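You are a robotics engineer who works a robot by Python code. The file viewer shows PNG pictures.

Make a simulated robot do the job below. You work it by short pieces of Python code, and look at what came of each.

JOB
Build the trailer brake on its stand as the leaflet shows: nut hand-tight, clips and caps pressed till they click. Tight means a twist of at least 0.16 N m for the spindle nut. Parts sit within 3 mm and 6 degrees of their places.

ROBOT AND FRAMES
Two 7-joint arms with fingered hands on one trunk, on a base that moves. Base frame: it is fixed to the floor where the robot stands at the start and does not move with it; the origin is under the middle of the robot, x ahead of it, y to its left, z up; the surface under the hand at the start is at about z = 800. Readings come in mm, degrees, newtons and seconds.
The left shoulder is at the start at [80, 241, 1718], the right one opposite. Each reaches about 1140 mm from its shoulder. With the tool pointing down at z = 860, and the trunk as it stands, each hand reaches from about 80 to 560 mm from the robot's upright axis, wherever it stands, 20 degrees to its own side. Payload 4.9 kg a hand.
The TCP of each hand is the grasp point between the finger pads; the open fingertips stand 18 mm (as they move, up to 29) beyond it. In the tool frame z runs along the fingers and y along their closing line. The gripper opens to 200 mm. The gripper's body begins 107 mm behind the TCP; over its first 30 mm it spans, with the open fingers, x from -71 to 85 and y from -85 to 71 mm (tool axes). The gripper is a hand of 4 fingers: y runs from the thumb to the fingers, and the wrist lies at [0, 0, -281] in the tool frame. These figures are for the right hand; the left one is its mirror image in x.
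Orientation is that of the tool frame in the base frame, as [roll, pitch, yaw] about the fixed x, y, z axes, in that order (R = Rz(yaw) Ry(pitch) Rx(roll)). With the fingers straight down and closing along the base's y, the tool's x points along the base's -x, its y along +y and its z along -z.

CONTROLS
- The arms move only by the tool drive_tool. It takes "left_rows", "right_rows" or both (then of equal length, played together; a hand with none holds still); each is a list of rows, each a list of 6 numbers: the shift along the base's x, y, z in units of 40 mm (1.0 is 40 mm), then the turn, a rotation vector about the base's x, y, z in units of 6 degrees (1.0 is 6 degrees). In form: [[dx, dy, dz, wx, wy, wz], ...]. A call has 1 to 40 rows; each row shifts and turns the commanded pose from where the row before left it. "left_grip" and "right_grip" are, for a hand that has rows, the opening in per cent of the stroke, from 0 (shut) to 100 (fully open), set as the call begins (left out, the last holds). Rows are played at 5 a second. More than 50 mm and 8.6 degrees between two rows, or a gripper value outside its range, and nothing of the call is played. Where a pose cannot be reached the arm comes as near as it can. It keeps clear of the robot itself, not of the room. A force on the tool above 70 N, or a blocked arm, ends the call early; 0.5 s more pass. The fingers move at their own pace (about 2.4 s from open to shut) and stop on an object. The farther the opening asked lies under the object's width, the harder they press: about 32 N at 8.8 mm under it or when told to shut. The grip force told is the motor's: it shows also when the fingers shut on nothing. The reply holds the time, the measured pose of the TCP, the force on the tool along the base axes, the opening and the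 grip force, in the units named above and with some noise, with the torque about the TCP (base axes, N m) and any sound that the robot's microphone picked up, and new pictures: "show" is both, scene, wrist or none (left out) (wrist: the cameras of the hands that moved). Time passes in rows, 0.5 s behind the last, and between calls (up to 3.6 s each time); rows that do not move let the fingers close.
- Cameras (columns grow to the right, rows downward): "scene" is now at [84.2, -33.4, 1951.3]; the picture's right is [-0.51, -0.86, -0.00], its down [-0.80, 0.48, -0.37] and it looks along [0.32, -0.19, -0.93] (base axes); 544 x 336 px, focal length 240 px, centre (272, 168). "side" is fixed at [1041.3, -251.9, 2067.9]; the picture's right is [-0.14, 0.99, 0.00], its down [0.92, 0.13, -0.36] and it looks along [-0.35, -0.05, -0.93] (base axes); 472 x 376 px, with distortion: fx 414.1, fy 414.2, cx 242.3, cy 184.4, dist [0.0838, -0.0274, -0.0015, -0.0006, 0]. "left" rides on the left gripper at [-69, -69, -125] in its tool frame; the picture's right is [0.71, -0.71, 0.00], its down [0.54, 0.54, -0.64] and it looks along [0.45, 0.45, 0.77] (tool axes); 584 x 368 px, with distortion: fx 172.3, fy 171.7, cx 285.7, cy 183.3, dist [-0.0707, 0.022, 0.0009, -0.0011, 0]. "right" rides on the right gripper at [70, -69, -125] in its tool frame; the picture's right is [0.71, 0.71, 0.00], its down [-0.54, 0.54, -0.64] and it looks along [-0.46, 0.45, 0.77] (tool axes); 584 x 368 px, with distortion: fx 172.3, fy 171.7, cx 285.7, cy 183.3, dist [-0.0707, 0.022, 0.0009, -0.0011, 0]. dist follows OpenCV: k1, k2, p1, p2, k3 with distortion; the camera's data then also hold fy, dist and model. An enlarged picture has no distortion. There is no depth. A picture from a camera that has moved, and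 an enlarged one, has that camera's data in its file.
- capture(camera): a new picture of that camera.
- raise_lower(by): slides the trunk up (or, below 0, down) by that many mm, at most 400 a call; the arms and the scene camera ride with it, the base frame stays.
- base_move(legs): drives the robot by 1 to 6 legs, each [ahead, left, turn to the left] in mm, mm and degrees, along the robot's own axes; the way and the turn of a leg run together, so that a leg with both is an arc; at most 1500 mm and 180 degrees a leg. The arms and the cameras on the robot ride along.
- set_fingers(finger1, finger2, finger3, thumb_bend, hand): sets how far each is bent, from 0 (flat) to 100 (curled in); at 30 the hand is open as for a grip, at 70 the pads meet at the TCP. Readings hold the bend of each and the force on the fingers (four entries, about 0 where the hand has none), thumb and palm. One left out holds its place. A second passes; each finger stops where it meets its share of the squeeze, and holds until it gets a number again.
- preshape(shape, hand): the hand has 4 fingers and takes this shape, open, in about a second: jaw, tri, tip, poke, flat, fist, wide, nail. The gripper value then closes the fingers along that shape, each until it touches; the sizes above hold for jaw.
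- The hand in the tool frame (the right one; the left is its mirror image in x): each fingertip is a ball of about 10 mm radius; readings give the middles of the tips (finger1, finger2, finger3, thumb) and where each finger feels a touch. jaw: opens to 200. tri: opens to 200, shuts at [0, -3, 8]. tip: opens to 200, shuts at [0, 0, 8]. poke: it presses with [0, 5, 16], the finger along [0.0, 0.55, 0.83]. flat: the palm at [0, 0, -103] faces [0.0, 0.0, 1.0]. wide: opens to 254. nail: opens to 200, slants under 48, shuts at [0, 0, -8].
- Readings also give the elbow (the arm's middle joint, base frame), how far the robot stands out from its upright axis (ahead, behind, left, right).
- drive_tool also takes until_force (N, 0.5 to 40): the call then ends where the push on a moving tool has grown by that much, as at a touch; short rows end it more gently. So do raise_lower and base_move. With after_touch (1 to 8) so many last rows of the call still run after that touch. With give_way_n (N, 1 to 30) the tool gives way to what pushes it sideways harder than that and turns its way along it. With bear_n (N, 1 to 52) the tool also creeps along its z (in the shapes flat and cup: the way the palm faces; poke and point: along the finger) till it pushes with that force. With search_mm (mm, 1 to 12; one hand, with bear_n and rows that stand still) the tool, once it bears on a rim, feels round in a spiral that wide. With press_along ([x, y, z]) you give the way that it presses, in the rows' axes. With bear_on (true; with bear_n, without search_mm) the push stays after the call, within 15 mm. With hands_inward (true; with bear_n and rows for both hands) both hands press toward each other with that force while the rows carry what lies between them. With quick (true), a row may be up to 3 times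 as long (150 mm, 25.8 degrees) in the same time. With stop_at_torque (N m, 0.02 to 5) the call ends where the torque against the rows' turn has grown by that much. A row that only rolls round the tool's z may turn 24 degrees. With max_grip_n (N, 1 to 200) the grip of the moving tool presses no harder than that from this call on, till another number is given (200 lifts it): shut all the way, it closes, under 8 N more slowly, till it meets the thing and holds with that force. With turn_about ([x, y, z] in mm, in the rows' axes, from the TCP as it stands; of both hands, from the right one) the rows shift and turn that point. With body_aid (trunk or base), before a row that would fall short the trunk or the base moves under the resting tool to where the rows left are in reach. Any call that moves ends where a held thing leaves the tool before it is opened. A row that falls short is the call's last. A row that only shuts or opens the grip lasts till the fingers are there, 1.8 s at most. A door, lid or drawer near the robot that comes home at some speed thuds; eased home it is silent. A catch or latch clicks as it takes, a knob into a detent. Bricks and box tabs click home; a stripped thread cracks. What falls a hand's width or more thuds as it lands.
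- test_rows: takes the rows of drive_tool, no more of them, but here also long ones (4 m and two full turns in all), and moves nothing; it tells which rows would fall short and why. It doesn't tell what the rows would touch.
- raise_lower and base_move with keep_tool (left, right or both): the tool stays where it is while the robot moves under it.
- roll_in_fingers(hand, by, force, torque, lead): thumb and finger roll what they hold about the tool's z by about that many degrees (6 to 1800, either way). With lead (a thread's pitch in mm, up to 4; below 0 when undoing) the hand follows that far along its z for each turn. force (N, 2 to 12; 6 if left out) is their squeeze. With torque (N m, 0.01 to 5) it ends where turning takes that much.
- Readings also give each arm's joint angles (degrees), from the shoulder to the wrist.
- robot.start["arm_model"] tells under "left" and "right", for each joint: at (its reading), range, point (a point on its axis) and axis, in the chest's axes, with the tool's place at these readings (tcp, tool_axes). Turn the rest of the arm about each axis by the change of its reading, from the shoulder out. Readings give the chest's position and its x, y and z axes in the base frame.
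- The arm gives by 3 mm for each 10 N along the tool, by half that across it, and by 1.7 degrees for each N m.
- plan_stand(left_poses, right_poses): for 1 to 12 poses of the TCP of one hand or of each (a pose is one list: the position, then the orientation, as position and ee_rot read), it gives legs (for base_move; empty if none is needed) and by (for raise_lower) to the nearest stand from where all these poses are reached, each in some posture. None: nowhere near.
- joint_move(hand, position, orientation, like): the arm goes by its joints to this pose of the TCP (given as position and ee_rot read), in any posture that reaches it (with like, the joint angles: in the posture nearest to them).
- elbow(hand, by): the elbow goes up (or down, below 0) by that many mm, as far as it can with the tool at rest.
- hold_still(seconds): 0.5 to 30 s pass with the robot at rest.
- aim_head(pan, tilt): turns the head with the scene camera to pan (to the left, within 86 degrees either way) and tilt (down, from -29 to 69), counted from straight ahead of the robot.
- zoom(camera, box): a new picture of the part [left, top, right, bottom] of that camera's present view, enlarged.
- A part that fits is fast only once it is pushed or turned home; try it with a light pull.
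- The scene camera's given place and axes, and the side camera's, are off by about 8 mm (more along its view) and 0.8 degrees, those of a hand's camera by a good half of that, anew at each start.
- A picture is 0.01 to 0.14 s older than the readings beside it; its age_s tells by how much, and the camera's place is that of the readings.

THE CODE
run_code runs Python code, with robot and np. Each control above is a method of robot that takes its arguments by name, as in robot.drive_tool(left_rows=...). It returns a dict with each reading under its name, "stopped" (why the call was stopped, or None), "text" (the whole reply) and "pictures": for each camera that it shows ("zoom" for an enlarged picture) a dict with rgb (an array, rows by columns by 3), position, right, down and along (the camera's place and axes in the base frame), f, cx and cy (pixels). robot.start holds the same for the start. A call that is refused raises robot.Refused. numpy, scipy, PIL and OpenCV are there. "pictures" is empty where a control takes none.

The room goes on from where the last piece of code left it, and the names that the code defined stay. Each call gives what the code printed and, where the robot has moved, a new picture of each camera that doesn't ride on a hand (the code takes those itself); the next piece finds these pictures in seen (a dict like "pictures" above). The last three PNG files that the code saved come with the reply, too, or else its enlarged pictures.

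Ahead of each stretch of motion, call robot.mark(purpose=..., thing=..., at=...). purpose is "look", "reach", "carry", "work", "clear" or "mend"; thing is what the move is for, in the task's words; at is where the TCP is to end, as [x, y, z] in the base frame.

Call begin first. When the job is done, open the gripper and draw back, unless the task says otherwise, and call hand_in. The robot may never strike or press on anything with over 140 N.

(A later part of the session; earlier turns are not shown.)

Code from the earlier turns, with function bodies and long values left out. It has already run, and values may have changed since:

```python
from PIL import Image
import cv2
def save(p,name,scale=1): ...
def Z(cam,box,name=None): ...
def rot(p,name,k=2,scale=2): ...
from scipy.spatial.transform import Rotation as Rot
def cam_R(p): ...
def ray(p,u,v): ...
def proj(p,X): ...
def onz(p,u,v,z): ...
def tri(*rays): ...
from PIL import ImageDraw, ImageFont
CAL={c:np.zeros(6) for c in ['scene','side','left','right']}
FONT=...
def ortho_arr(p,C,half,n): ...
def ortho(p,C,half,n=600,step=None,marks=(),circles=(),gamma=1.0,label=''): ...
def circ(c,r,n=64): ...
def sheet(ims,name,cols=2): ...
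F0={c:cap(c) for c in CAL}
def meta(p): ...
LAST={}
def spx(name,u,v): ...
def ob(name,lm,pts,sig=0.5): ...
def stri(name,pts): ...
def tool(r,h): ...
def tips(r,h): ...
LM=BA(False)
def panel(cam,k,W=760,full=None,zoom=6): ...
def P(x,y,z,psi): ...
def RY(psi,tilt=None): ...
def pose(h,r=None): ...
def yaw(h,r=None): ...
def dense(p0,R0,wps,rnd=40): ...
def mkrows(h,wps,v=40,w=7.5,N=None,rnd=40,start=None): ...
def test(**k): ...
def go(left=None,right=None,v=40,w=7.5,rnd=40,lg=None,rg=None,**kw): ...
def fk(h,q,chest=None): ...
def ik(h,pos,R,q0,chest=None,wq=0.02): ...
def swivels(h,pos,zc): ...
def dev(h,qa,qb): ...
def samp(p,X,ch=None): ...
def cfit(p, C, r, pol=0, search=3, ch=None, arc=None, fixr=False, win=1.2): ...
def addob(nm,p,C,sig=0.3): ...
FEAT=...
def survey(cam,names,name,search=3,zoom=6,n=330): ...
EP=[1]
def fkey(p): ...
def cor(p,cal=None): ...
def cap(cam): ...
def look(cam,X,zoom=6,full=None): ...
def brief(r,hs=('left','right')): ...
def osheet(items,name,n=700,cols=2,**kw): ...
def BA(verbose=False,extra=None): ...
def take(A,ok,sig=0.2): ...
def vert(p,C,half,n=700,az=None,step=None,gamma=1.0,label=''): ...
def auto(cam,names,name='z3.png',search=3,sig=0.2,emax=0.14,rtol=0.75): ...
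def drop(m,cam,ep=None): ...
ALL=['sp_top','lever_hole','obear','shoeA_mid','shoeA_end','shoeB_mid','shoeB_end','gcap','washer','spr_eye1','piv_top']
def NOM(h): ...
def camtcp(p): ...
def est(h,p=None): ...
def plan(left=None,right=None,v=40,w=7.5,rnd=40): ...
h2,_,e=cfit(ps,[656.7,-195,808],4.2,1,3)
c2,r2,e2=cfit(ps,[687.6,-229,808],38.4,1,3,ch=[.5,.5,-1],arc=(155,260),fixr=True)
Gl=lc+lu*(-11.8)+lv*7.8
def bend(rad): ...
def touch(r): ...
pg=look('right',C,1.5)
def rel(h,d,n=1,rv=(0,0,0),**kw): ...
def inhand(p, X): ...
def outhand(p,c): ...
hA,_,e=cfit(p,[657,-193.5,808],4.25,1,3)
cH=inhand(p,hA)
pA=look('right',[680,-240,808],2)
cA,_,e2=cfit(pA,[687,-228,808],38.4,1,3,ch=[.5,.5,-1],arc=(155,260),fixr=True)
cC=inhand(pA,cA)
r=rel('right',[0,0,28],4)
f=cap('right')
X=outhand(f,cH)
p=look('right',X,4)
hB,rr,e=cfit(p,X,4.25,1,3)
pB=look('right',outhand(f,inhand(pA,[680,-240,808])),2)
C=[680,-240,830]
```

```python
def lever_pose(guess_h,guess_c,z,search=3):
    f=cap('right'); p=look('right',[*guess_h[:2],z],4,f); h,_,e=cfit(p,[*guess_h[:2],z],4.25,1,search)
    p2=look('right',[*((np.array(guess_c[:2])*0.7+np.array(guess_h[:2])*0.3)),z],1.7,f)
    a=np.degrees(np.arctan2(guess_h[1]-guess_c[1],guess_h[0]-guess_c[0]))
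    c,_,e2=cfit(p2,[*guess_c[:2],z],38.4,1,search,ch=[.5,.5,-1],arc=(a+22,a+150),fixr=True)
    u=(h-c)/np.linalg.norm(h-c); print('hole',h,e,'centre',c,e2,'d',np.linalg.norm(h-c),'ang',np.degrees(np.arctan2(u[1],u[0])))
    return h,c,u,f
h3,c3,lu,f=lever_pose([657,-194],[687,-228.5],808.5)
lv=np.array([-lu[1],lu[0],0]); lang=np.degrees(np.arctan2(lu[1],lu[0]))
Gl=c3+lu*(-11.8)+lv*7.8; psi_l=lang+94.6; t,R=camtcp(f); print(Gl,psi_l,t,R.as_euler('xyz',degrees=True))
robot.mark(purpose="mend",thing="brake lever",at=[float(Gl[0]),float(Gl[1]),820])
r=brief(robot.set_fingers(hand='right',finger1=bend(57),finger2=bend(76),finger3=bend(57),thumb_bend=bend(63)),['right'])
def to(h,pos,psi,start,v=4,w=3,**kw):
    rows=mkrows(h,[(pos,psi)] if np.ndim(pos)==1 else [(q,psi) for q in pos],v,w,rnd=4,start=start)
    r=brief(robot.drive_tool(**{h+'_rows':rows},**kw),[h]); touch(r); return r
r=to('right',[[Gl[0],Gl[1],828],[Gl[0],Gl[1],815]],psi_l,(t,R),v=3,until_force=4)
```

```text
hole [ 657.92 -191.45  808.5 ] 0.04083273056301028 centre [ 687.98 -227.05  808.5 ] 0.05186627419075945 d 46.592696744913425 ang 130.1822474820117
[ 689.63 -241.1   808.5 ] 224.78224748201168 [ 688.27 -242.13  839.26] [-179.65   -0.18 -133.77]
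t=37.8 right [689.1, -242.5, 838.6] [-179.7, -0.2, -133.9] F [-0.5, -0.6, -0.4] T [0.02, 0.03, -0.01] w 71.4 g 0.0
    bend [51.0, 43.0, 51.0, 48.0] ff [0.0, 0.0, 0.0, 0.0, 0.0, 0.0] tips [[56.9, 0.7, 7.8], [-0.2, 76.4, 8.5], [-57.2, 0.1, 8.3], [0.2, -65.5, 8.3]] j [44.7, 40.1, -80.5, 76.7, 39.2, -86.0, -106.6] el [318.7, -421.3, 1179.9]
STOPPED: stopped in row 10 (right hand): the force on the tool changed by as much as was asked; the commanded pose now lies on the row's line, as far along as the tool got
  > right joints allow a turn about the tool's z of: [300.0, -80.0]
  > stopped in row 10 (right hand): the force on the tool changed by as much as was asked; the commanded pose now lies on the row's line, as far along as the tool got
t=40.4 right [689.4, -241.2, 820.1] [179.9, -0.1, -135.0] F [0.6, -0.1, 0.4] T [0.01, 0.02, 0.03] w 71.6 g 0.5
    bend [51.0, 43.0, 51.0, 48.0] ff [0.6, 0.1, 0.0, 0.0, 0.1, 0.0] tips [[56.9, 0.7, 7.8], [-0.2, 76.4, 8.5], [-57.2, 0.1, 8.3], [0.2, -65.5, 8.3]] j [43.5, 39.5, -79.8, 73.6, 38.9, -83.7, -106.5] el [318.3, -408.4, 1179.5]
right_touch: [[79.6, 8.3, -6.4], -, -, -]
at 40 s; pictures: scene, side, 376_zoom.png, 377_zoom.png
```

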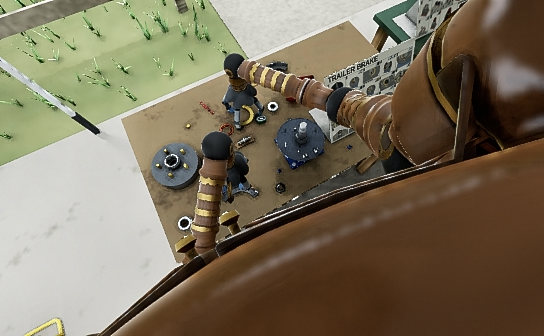

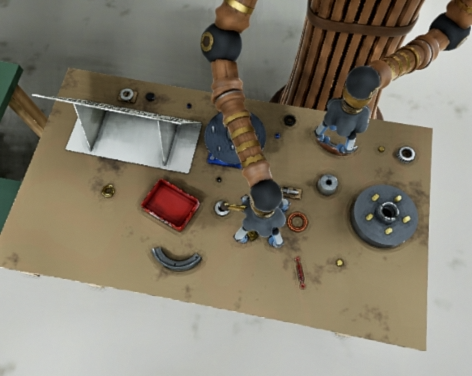

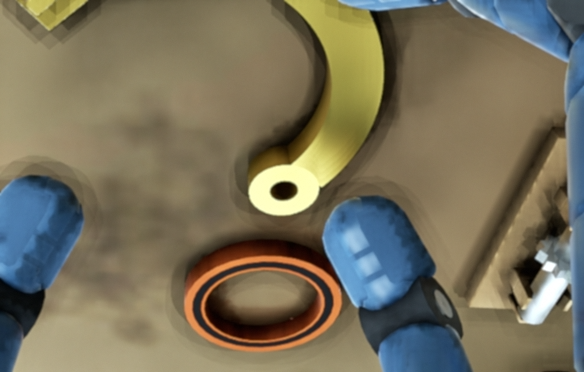

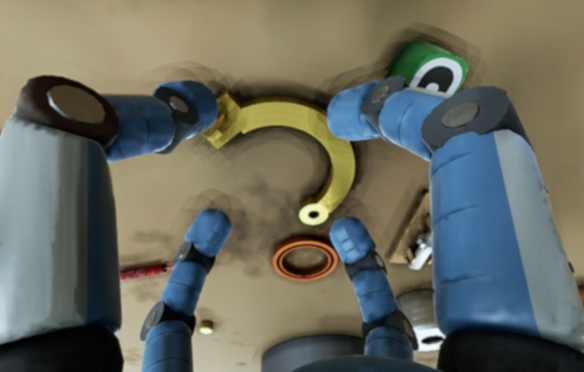

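```python
r=rel('right',[0,0,-0.8])
r=brief(robot.set_fingers(hand='right',finger1=bend(48.5),finger2=bend(62),finger3=bend(57),thumb_bend=bend(48.5)),['right']); touch(r)
h4,c4,lu,f=lever_pose(h3,c3,808.5)
cH=inhand(f,h4); cC=inhand(f,c4)
C=[685,-240,808]; pg=look('right',C,1.5); osheet([(pg,C,90),(look('scene',C,6),C,90)],'z2.png',marks=[h4,c4])
```

```text
> right joints allow a turn about the tool's z of: [300.0, -80.0]
t=41.0 right [689.2, -241.3, 820.1] [179.9, -0.2, -135.0] F [-0.2, -0.9, 0.7] T [0.01, -0.03, -0.04] w 71.4 g 0.5
    bend [51.0, 43.0, 51.0, 48.0] ff [0.2, 0.0, 1.4, 0.0, 0.1, 0.0] tips [[56.9, 0.7, 7.8], [-0.2, 76.4, 8.5], [-57.2, 0.1, 8.3], [0.2, -65.5, 8.3]] j [43.3, 39.5, -79.8, 73.5, 38.9, -83.8, -106.4] el [317.6, -409.8, 1177.5]
right_touch: [-, -, [-56.9, -0.1, 19.9], -]
t=42.1 right [690.9, -242.1, 819.9] [179.8, 0.0, -135.2] F [0.9, -0.7, 3.0] T [0.1, 0.08, 0.0] w 53.4 g 14.5
    bend [54.0, 43.0, 51.0, 56.0] ff [0.0, 12.9, 0.0, 0.0, 15.2, 0.0] tips [[48.8, -0.3, 8.1], [0.1, 78.2, 7.3], [-58.2, 0.0, 7.8], [0.2, -47.1, 8.8]] j [43.4, 39.5, -79.7, 73.5, 39.1, -83.7, -106.6] el [319.4, -411.4, 1178.2]
right_touch: [-, [-1.4, 72.0, 11.3], -, [0.3, -40.5, 10.8]]
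hole [ 654.45 -184.95  808.5 ] 0.03475845155974643 centre [ 684.35 -221.34  808.5 ] 0.05542907905105163 d 47.09763271220526 ang 129.40393583309765
at 42 s; pictures: scene, side, z2.png
```

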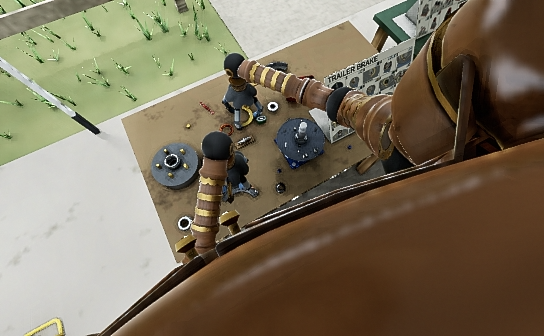

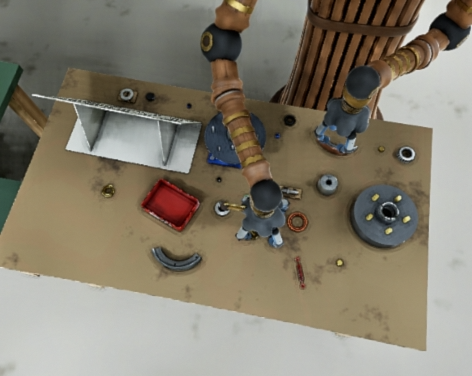

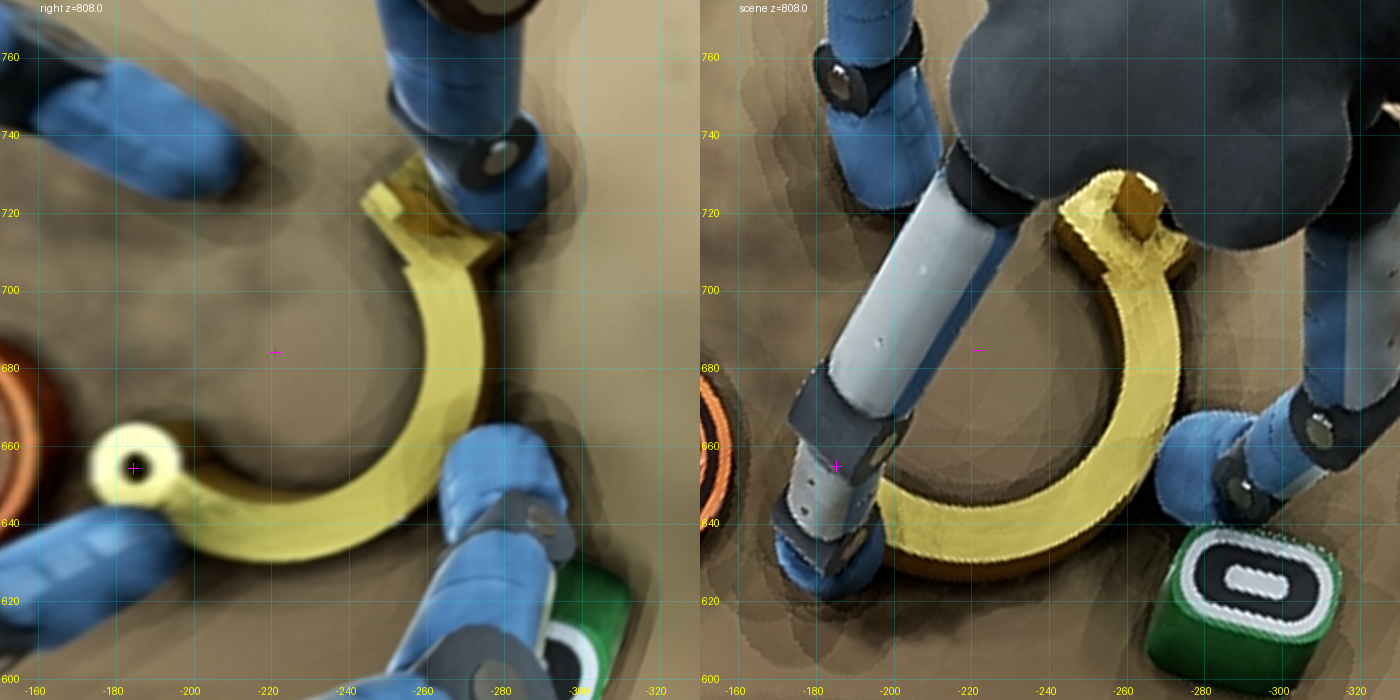

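```python
robot.mark(purpose="carry",thing="brake lever",at=[690,-242,845])
r=rel('right',[0,0,24],4)
f=cap('right'); X=outhand(f,cH); Xc=outhand(f,cC)
h5,c5,lu,f=lever_pose(X,Xc,X[2]); print('slip',h5-X,c5-Xc)
C=(X+Xc)/2+[10,-25,0]; osheet([(look('right',C,1.6),C,70)],'z1.png',cols=1,marks=[X],circles=[(Xc,38.4),(Xc,53.5)])
C=[680,-225,830]; vert(look('left',C,6),C,70,800).save('z2.png')
```

```text
STOPPED: stopped in row 4 (right hand): the held thing left the tool; the commanded pose is now the measured one
  > right joints allow a turn about the tool's z of: [300.0, -80.0]
  > stopped in row 4 (right hand): the held thing left the tool; the commanded pose is now the measured one
t=43.5 right [689.3, -241.7, 839.0] [179.9, -0.1, -135.2] F [0.5, 0.0, 0.3] T [-0.03, -0.01, -0.02] w 56.1 g 0.4
    bend [54.0, 53.0, 51.0, 54.0] ff [0.0, 0.0, 0.0, 0.0, 0.6, 0.0] tips [[48.8, -0.3, 8.1], [-0.1, 53.2, 6.1], [-58.2, 0.0, 7.8], [-0.3, -51.0, 8.5]] j [44.4, 39.8, -79.6, 76.5, 39.1, -86.1, -105.8] el [318.2, -415.0, 1178.1]
right_touch: [-, -, -, [-4.8, -43.8, 11.4]]
hole [ 651.74 -184.07  826.86] 0.25670323161286834 centre [ 679.04 -217.64  826.86] 0.7085777950278817 d 43.27075413385298 ang 129.12489564786577
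slip [-0.17 -0.89  0.  ] [-2.8   1.9  -0.11]
at 43 s; pictures: scene, side, z1.png, z2.png
```

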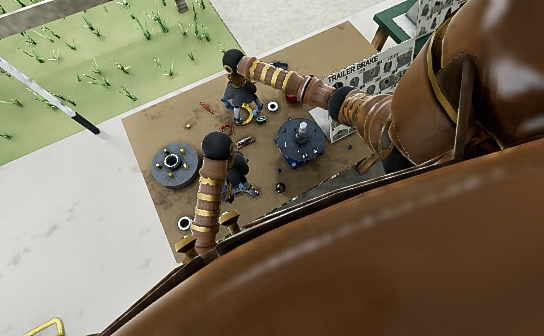

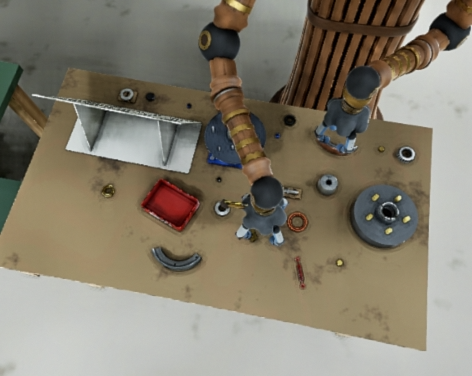

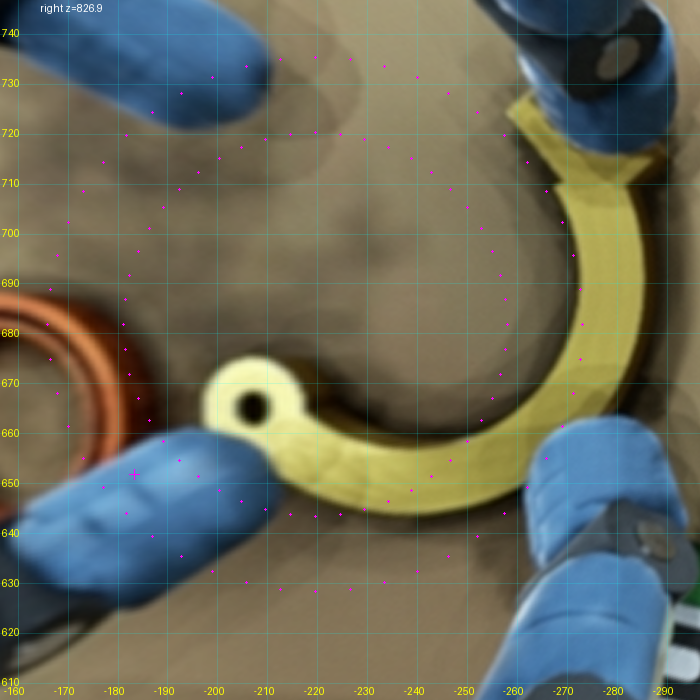

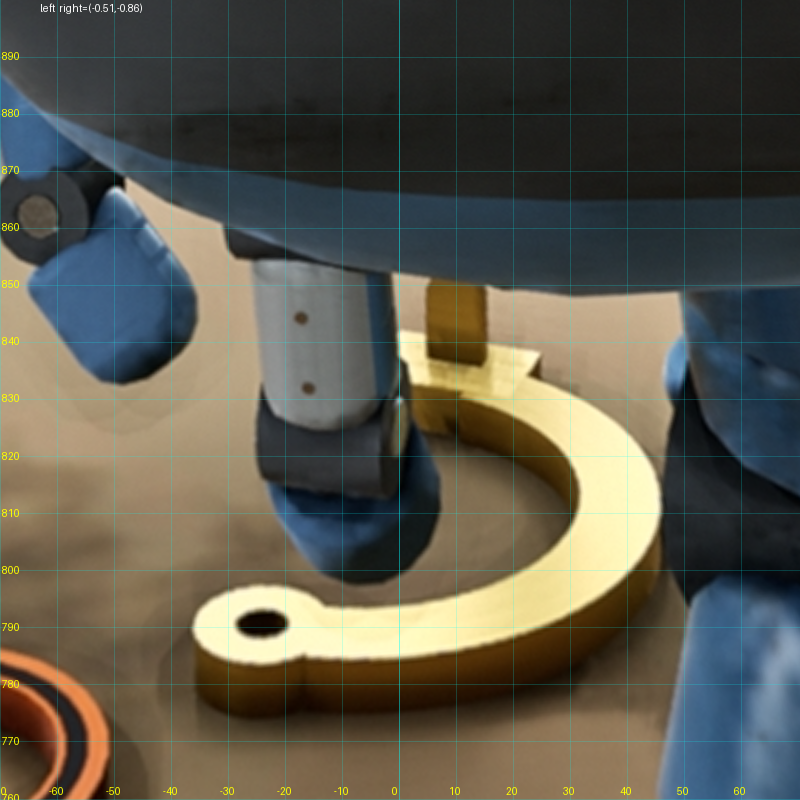

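```python
f=cap('right'); save(f,'z1.png',2)
t,R=est('right'); print(t,yaw('right'))
f2=cap('left'); save(f2,'z2.png',2)
tl,Rl=est('left')
C=tl+[0,0,60]
sheet([vert(look('scene',t+[0,0,60],5),t+[0,0,60],100,800,az=yaw('right')+180),vert(look('scene',C,4),C,100,800,az=22.4)],'z3.png')
```

```text
[ 689.   -240.63  839.62] -135.2
at 43 s; pictures: z1.png, z2.png, z3.png
```

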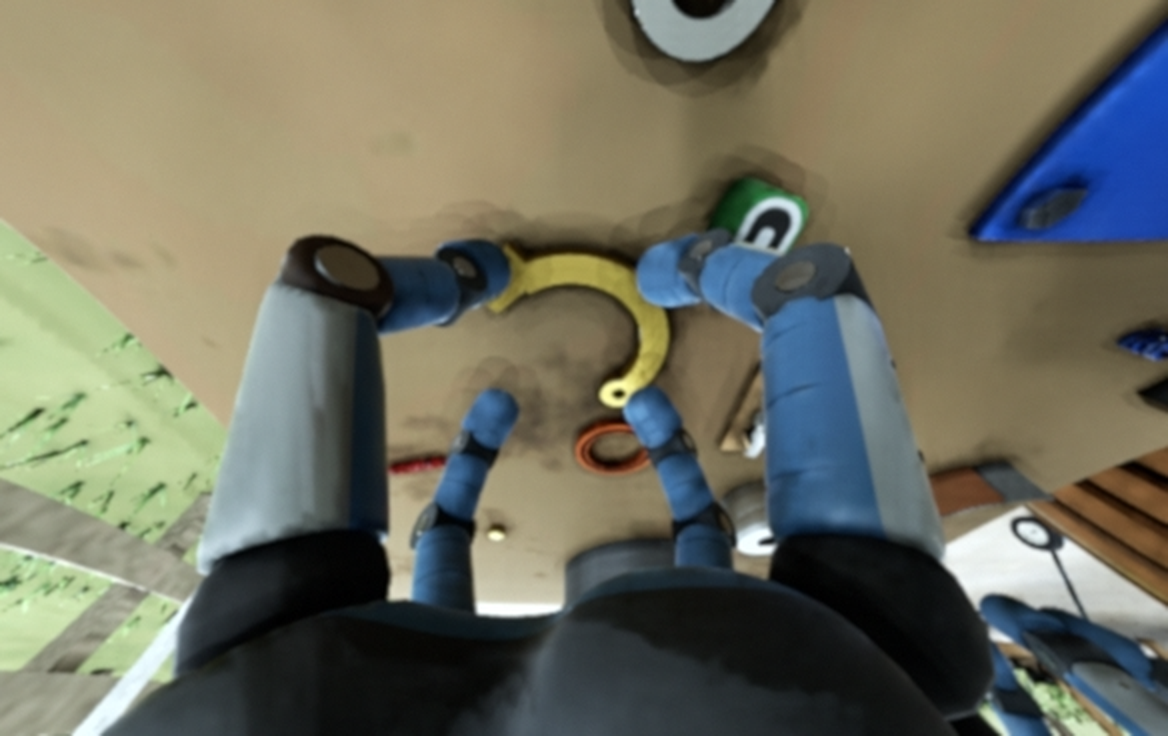

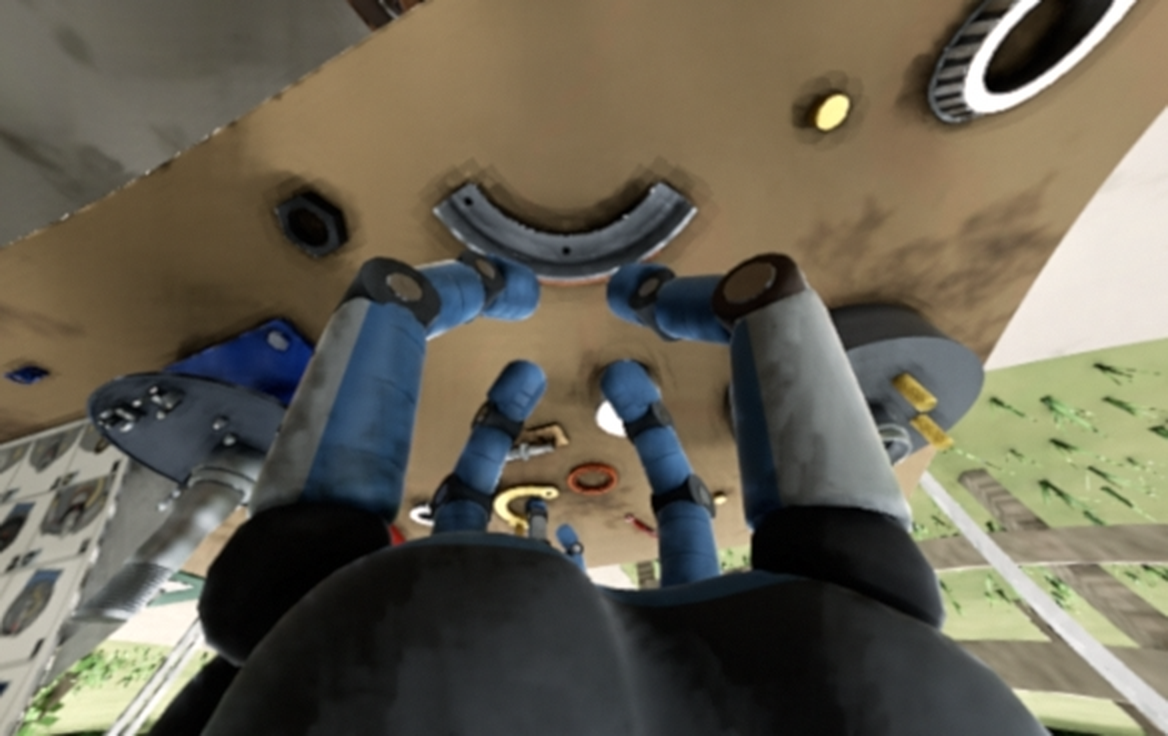

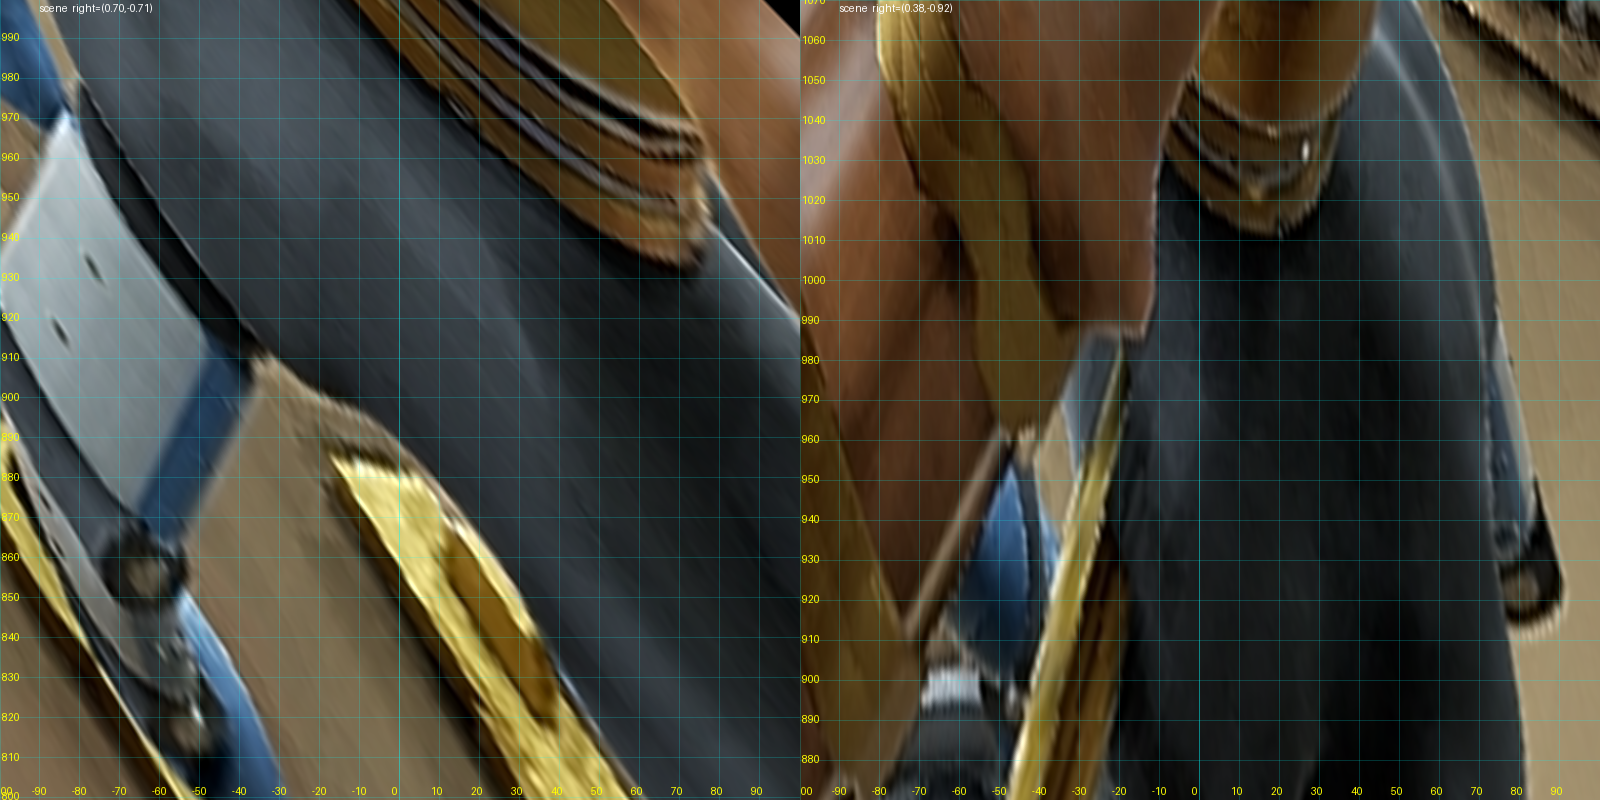

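```python
def toolcam(p):
    # picture with its pose expressed in the tool frame
    h=p['cam']; t,Rn=NOM(h); c=CAL[h]; q=dict(p); q['position']=t+Rn@c[:3]; R=Rn@Rot.from_rotvec(np.radians(c[3:])).as_matrix()
    q['right'],q['down'],q['along']=R.T; return q
def profile(p,x=0,y0=-130,y1=130,z0=-140,z1=40,k=5,plane='x',step=10,marks=()):
    q=toolcam(p); W=int((y1-y0)*k);H=int((z1-z0)*k); gy,gz=np.meshgrid(np.linspace(y0,y1,W),np.linspace(z0,z1,H))
    X=np.stack([np.full(W*H,x),gy.ravel(),gz.ravel()],1)
    if plane=='y': X=X[:,[1,0,2]]
    c=(X-q['position'])@cam_R(q).T; uv=proj(q,X).astype(np.float32); uv[(c[:,2]<1)|(np.hypot(c[:,0],c[:,1])>2.6*c[:,2])]=-10
    im=Image.fromarray(cv2.remap(p['rgb'],uv[:,0].reshape(H,W),uv[:,1].reshape(H,W),cv2.INTER_CUBIC)); d=ImageDraw.Draw(im,'RGBA')
    for y in np.arange(np.ceil(y0/step)*step,y1,step): d.line([(y-y0)*k,0,(y-y0)*k,H],fill=(0,255,255,50)); d.text(((y-y0)*k-8,H-15),'%g'%y,fill=(255,255,0),font=FONT)
    for z in np.arange(np.ceil(z0/step)*step,z1,step): d.line([0,(z-z0)*k,W,(z-z0)*k],fill=(0,255,255,50)); d.text((2,(z-z0)*k-7),'%g'%z,fill=(255,255,0),font=FONT)
    for y,z in marks: d.ellipse([(y-y0-10)*k,(z-z0-10)*k,(y-y0+10)*k,(z-z0+10)*k],outline=(255,0,255))
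    return im
sheet([profile(F0['right'],0,marks=[(110,8),(-110,8)]),profile(f,0,marks=[(53.2,6.1),(-51,8.5)])],'z1.png',cols=1)
profile(f2,0,marks=[(34.5,8),(-35,8)]).save('z2.png')
```

```text
at 43 s; pictures: z1.png, z2.png
```

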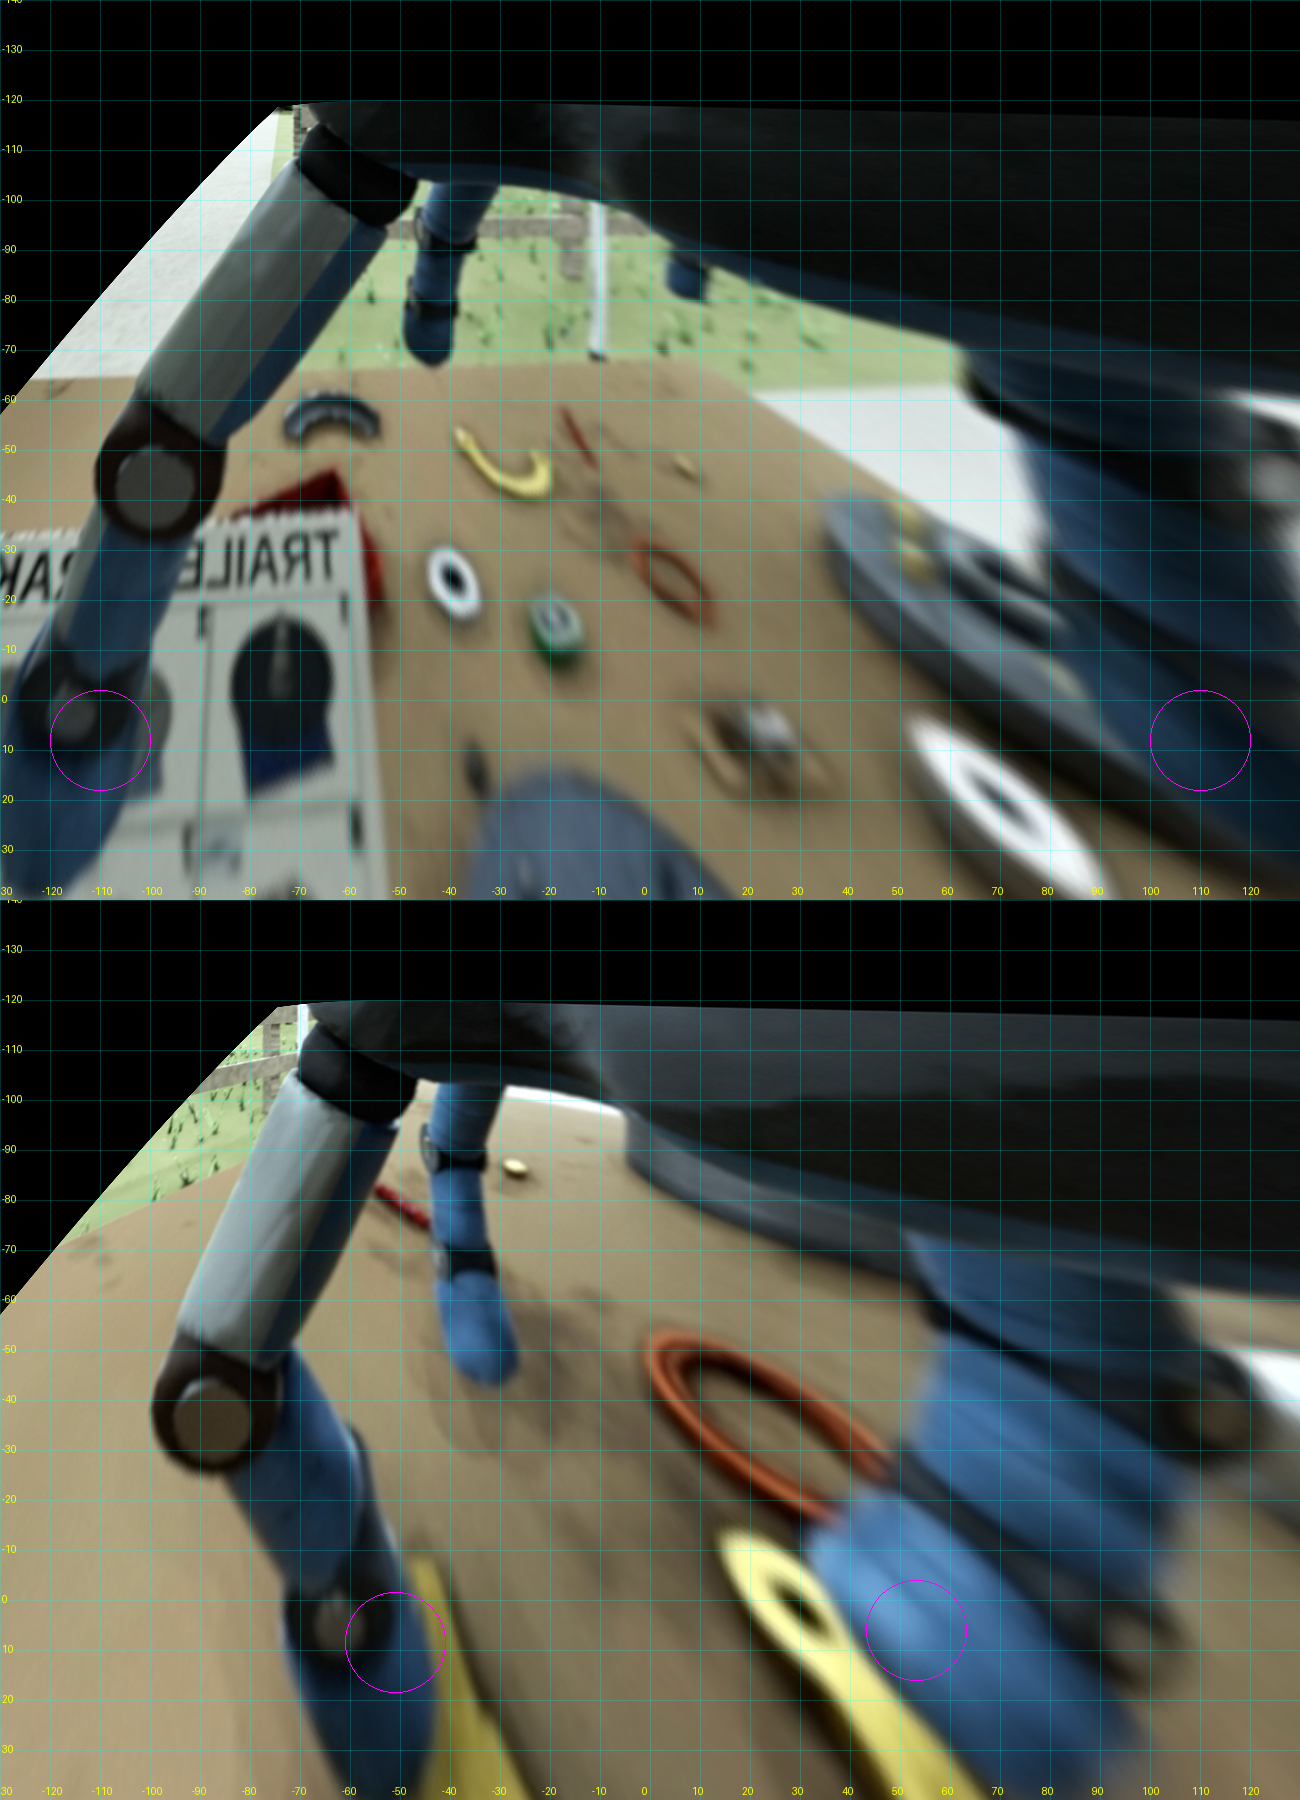

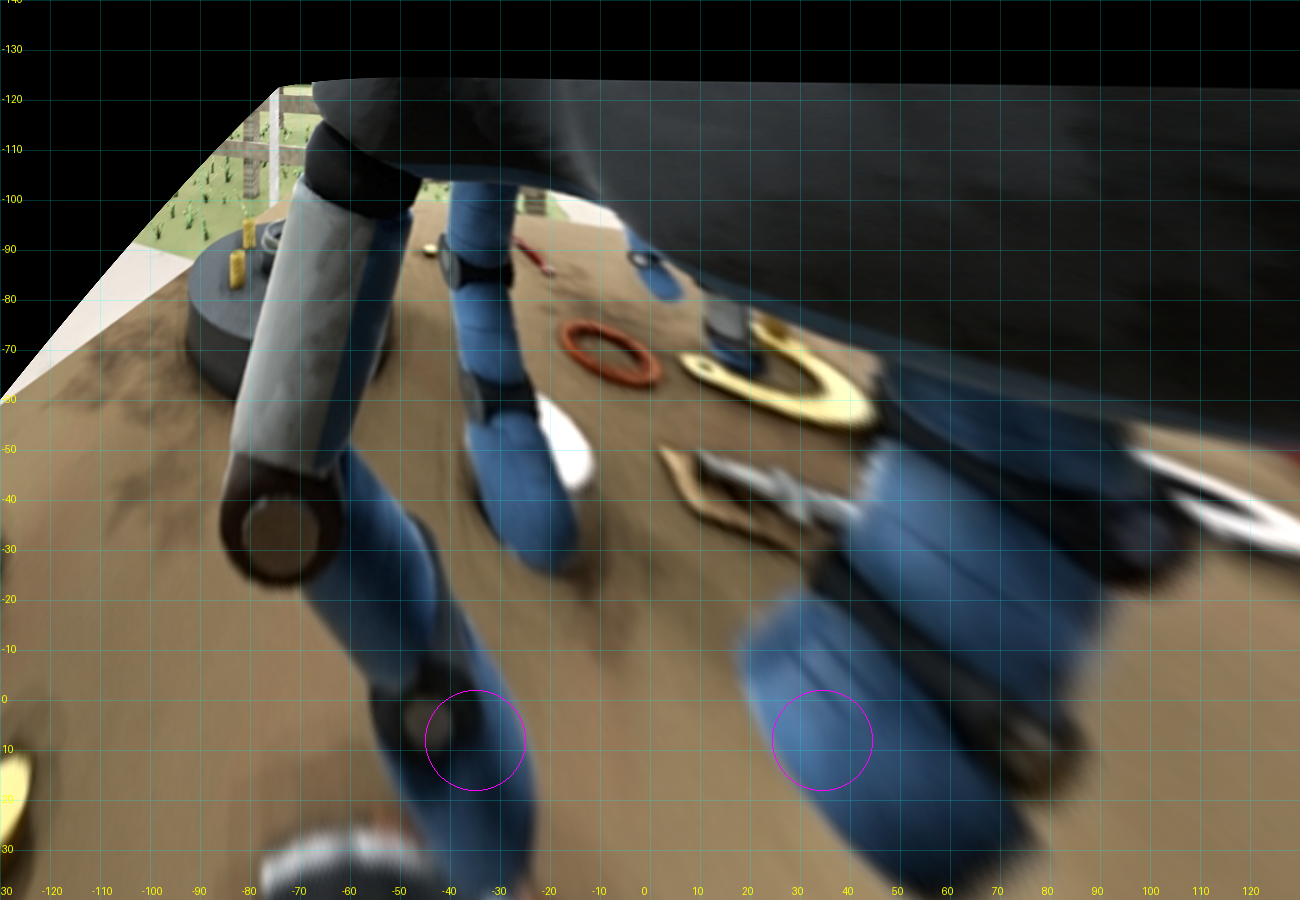

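```python
h5,c5,lu,f=lever_pose([658,-193],[688,-228],808.5,4)
lv=np.array([-lu[1],lu[0],0]); lang=np.degrees(np.arctan2(lu[1],lu[0])); post=c5-51*lu; print(post)
robot.mark(purpose="mend",thing="brake lever",at=[float(post[0]),float(post[1]),865])
p0=est('right')[0]
r=go(right=[([p0[0]+1,p0[1]-1,862],224.8),([post[0],post[1],868],lang)],v=20,w=7.5,rnd=10)
r=brief(robot.preshape(shape='tip',hand='right'),['right'])
f=cap('right'); profile(f,12,plane='y',y0=-40,y1=180,z0=-140,z1=20).save('z1.png')
h6,c6,lu,f=lever_pose(h5,c5,808.5,3)
C=post.copy(); osheet([(look('right',C,5),C,25),(look('scene',C,6),C,25)],'z2.png')
```

```text
hole [ 661.5 -188.7  808.5] 0.04374876249598156 centre [ 691.09 -224.96  808.5 ] 0.04854813772858854 d 46.80171566220154 ang 129.20786604952028
[ 723.33 -264.48  808.5 ]
  > right joints allow a turn about the tool's z of: [210.0, -170.0]
t=47.1 right [724.5, -263.4, 868.1] [-180.0, 0.2, 129.3] F [-0.1, 0.0, 0.2] T [-0.01, 0.0, 0.01] w 54.8 g 0.1
    bend [54.0, 53.0, 51.0, 54.0] ff [0.0, 0.0, 0.0, 0.0, 0.0, 0.0] tips [[48.8, -0.3, 8.1], [-0.1, 53.2, 6.1], [-58.2, 0.0, 7.8], [0.4, -48.8, 8.1]] j [34.7, 33.9, -55.1, 73.2, 27.0, -93.6, -22.2] el [318.0, -365.0, 1161.7]
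t=48.0 right [724.5, -263.3, 868.1] [-180.0, 0.2, 129.4] F [-0.4, -0.2, -0.3] T [0.0, 0.0, 0.0] w 190.6 g 0.0
    bend [0.0, 30.0, 11.0, 32.0] ff [0.1, 0.0, 0.1, 0.1, 0.0, 0.1] tips [[141.8, 0.2, -9.8], [0.4, 108.8, 9.0], [-136.9, 0.9, -5.9], [-0.6, -109.2, 8.5]] j [34.8, 33.9, -55.1, 73.2, 27.0, -93.6, -22.2] el [318.0, -365.0, 1161.7]
hole [ 658.54 -186.88  808.5 ] 0.021464299253123268 centre [ 688.04 -222.2   808.5 ] 0.03620653935844596 d 46.024325476159355 ang 129.86858610717363
at 48 s; pictures: scene, side, z1.png, z2.png
```

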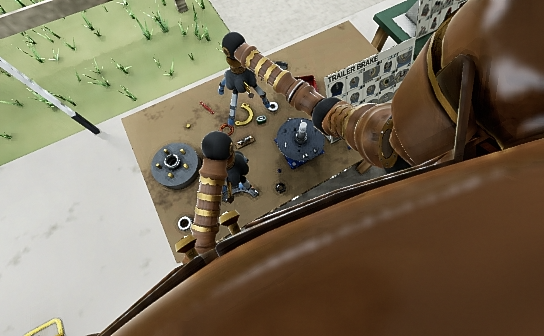

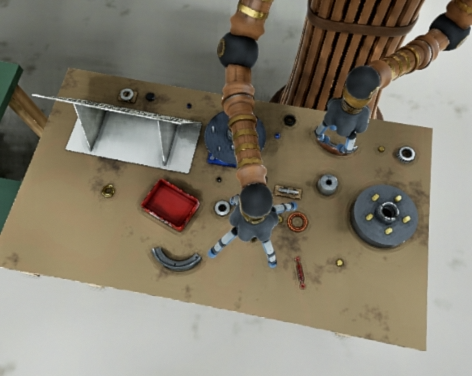

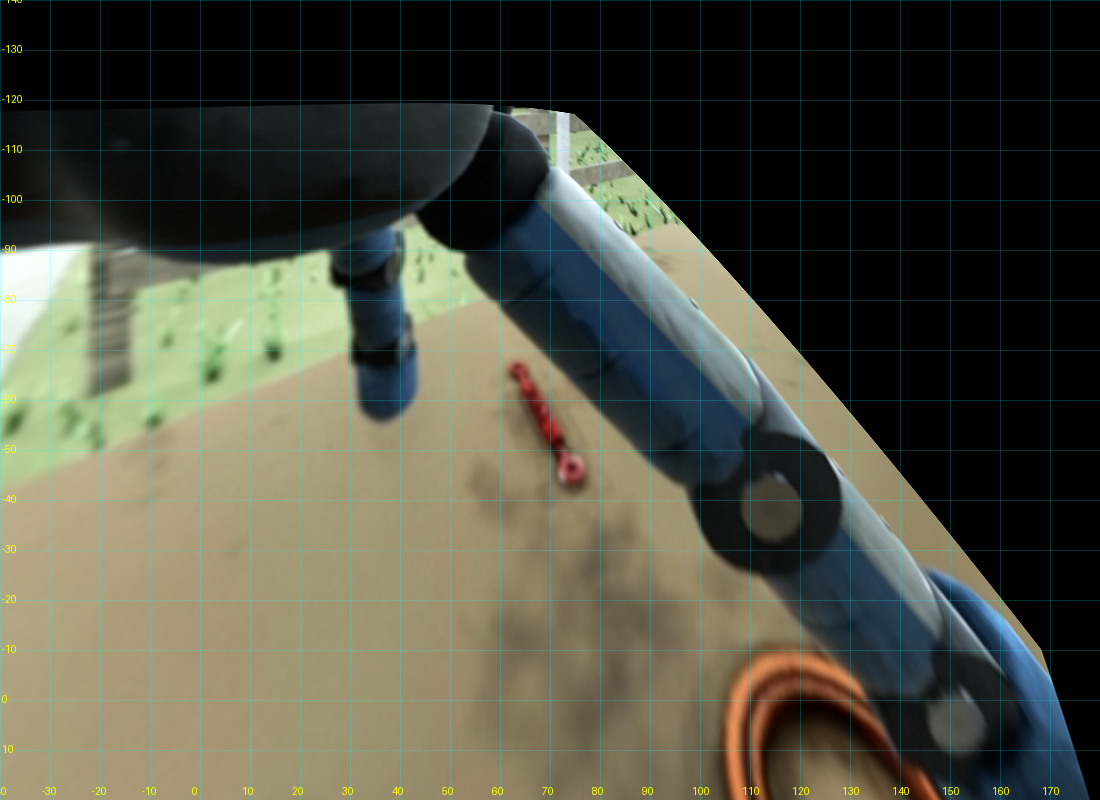

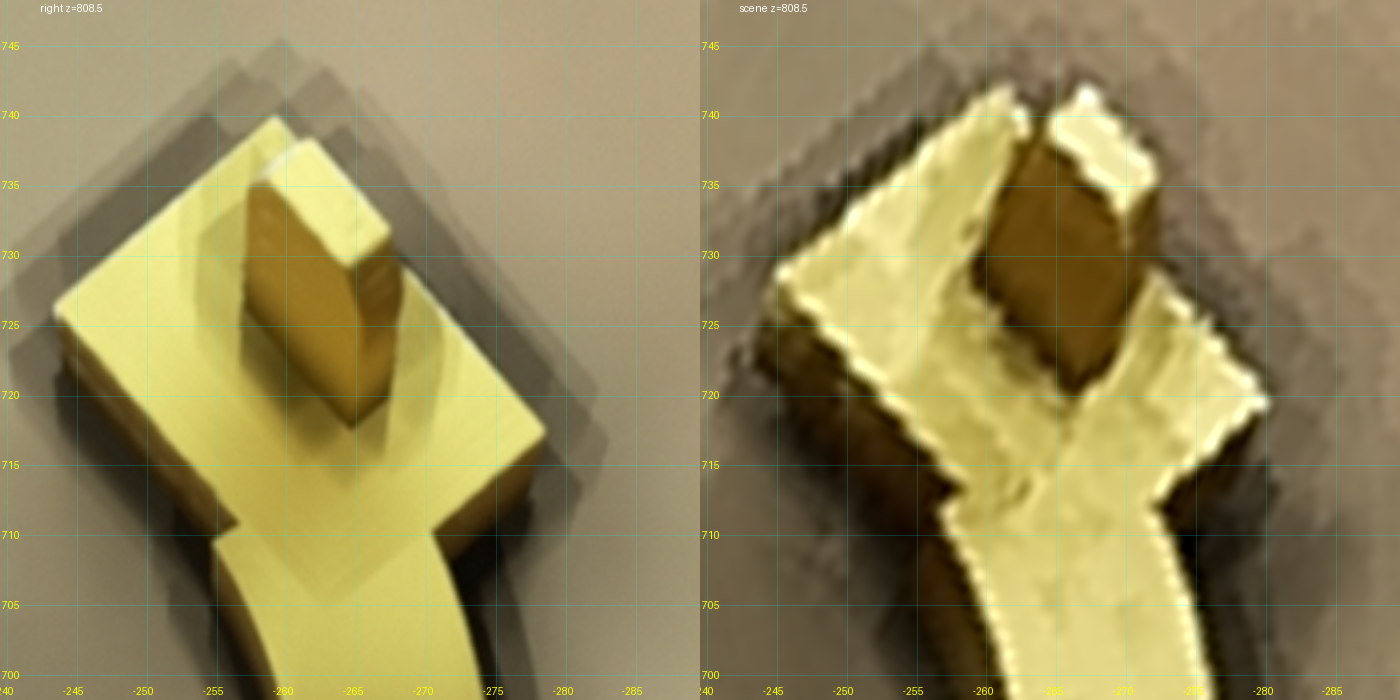

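```python
pold=LAST['z1.png'][0][0][0]; print(pold['ep'],EP[0])
LM['lever2']=h6.copy(); FEAT['lever2']=(4.25,1); addob('lever2',pold,h5,0.15)
for k,r_ in [('seal',(22.3,1))]: pass
FEAT['spr_eye2']=(3.1,1); LM['spr_eye2']=np.array([853.,-98,806])
ps=look('side',[815,-108,806]); 
ims=auto('right',ALL+['lever2'],None,4)+auto('scene',ALL+['lever2'],None,3,0.25)+auto('left',ALL+['lever2'],None,4)+auto('side',['lever2'],None,4,0.12)
sheet(ims,'z3.png',cols=7)
BA(['lever2','sp_top','piv_top'])
h6,c6,lu,f=lever_pose(h6,c6,LM['lever2'][2],3); post=c6-51*lu; print(post,camtcp(f)[0],est('right')[0])
```

```text
18 20
right obear [-0.06  4.57] r 13.00 e 0.42 --
right shoeB_mid [-3.31  0.34] r 2.54 e 0.29 --
right shoeB_end [-1.92  1.59] r 2.82 e 0.04 ok
right spr_eye1 [-1.91  2.17] r 3.14 e 0.06 ok
right lever2 [-0.    0.01] r 4.40 e 0.01 ok
scene sp_top [ 0.26 -0.08] r 11.16 e 0.07 ok
scene obear [ 0.26 -0.16] r 13.59 e 0.09 ok
scene shoeA_mid [ 0.09 -0.13] r 2.97 e 0.07 ok
scene shoeA_end [ 0.17 -0.07] r 2.88 e 0.08 ok
scene shoeB_mid [-0.1  -0.28] r 1.62 e 0.18 --
scene shoeB_end [4.42 0.66] r 3.34 e 0.49 --
scene gcap [-1.23 -0.97] r 10.39 e 0.35 --
scene washer [ 0.41 -1.  ] r 12.96 e 0.54 --
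scene spr_eye1 [0.13 0.06] r 3.29 e 0.06 ok
scene piv_top [ 0.24 -0.08] r 3.14 e 0.11 ok
scene lever2 [ 2.16 -1.57] r 4.31 e 0.10 ok
left sp_top [-4.19  4.84] r 11.19 e 0.32 --
left obear [ 3.69 -2.67] r 13.48 e 0.05 ok
left shoeA_mid [ 0.85 -0.35] r 2.71 e 0.08 ok
left shoeA_end [ 0.89 -0.6 ] r 2.85 e 0.06 ok
left shoeB_mid [3.12 2.68] r 2.38 e 0.17 --
left shoeB_end [ 1.64 -2.99] r 2.50 e 0.48 --
left gcap [1.04 0.69] r 12.00 e 0.34 --
left spr_eye1 [ 3.49 -0.28] r 2.88 e 0.07 ok
left piv_top [0.29 1.79] r 3.46 e 0.17 --
left lever2 [ 4.7  -2.28] r 4.11 e 0.06 ok
side lever2 [ 2.45 -2.78] r 5.11 e 0.18 --
scene [-6.31  5.53 -7.2  -0.81 -0.07  0.92] sd [1.74 1.81 2.84 0.09 0.09 0.12]
side [ 1.16 -5.05 -2.26 -0.08  0.   -0.48] sd [2.56 2.75 2.9  0.11 0.11 0.1 ]
left [ 0.89  1.38 -0.28 -0.06 -0.38 -0.16] sd [0.89 1.77 2.09 0.08 0.1  0.11]
right [-1.1  -1.37  3.22  0.27 -0.15 -0.25] sd [0.81 1.82 2.14 0.1  0.1  0.12]
('left', 0) [-0.65  0.07  0.34 -0.   -0.04 -0.06]
('left', 1) [ 0.27  0.83  0.2  -0.06  0.03 -0.04]
('left', 2) [ 0.6  -0.67 -0.52  0.03 -0.03  0.03]
('left', 4) [-0.13  0.46 -0.25 -0.04  0.01 -0.01]
('left', 20) [ 0.01 -0.52  0.21  0.06  0.    0.07]
('right', 0) [-0.62  0.06  0.23  0.02  0.01 -0.  ]
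('right', 1) [-0.92  0.15  0.01 -0.02 -0.03 -0.02]
('right', 2) [ 0.57 -0.33 -0.2   0.01 -0.    0.  ]
('right', 4) [ 0.54 -0.49 -0.14  0.03  0.03  0.01]
('right', 5) [ 0.59 -0.36 -0.04  0.01  0.02 -0.01]
('right', 8) [-0.01  0.11 -0.05 -0.01  0.    0.  ]
('right', 18) [ 0.14  0.02 -0.02 -0.    0.01 -0.  ]
('right', 20) [-0.48  0.71  0.33 -0.03 -0.05  0.  ]
('scene', 0) [-0.24 -0.1  -0.   -0.02  0.01 -0.  ]
('scene', 1) [-0.05  0.16 -0.02 -0.   -0.    0.01]
('scene', 4) [ 0.05  0.07  0.01 -0.   -0.01  0.  ]
('scene', 20) [ 0.09  0.01 -0.06 -0.   -0.    0.01]
lever2 [ 660.92 -187.52  808.75] [0.66 0.63 2.7 ] ri18:0.0 ri20:0.0 sc20:0.0 le20:0.0
piv_top [ 466.08 -364.24  886.73] [0.77 0.69 2.67] sc0:0.4 si0:0.4 le0:0.4 ri0:0.5 ri1:0.0 si1:0.0 sc4:0.1 sc20:0.0
sp_top [ 420.15 -362.41  981.58] [0.77 0.71 2.63] sc0:0.2 si0:0.7 le0:0.4 ri0:0.4 le1:0.0 si1:0.1 ri1:0.1 sc1:0.0 le2:0.1 sc4:0.0 sc20:0.0
rms 0.35631881618585903
hole [ 660.89 -187.54  808.75] 0.0173596923848707 centre [ 690.48 -222.73  808.75] 0.03451102621635724 d 45.97992584409186 ang 130.0536249525154
[ 723.3  -261.77  808.75] [ 723.67 -263.48  869.11] [ 723.88 -263.43  868.86]
at 48 s; pictures: z3.png
```

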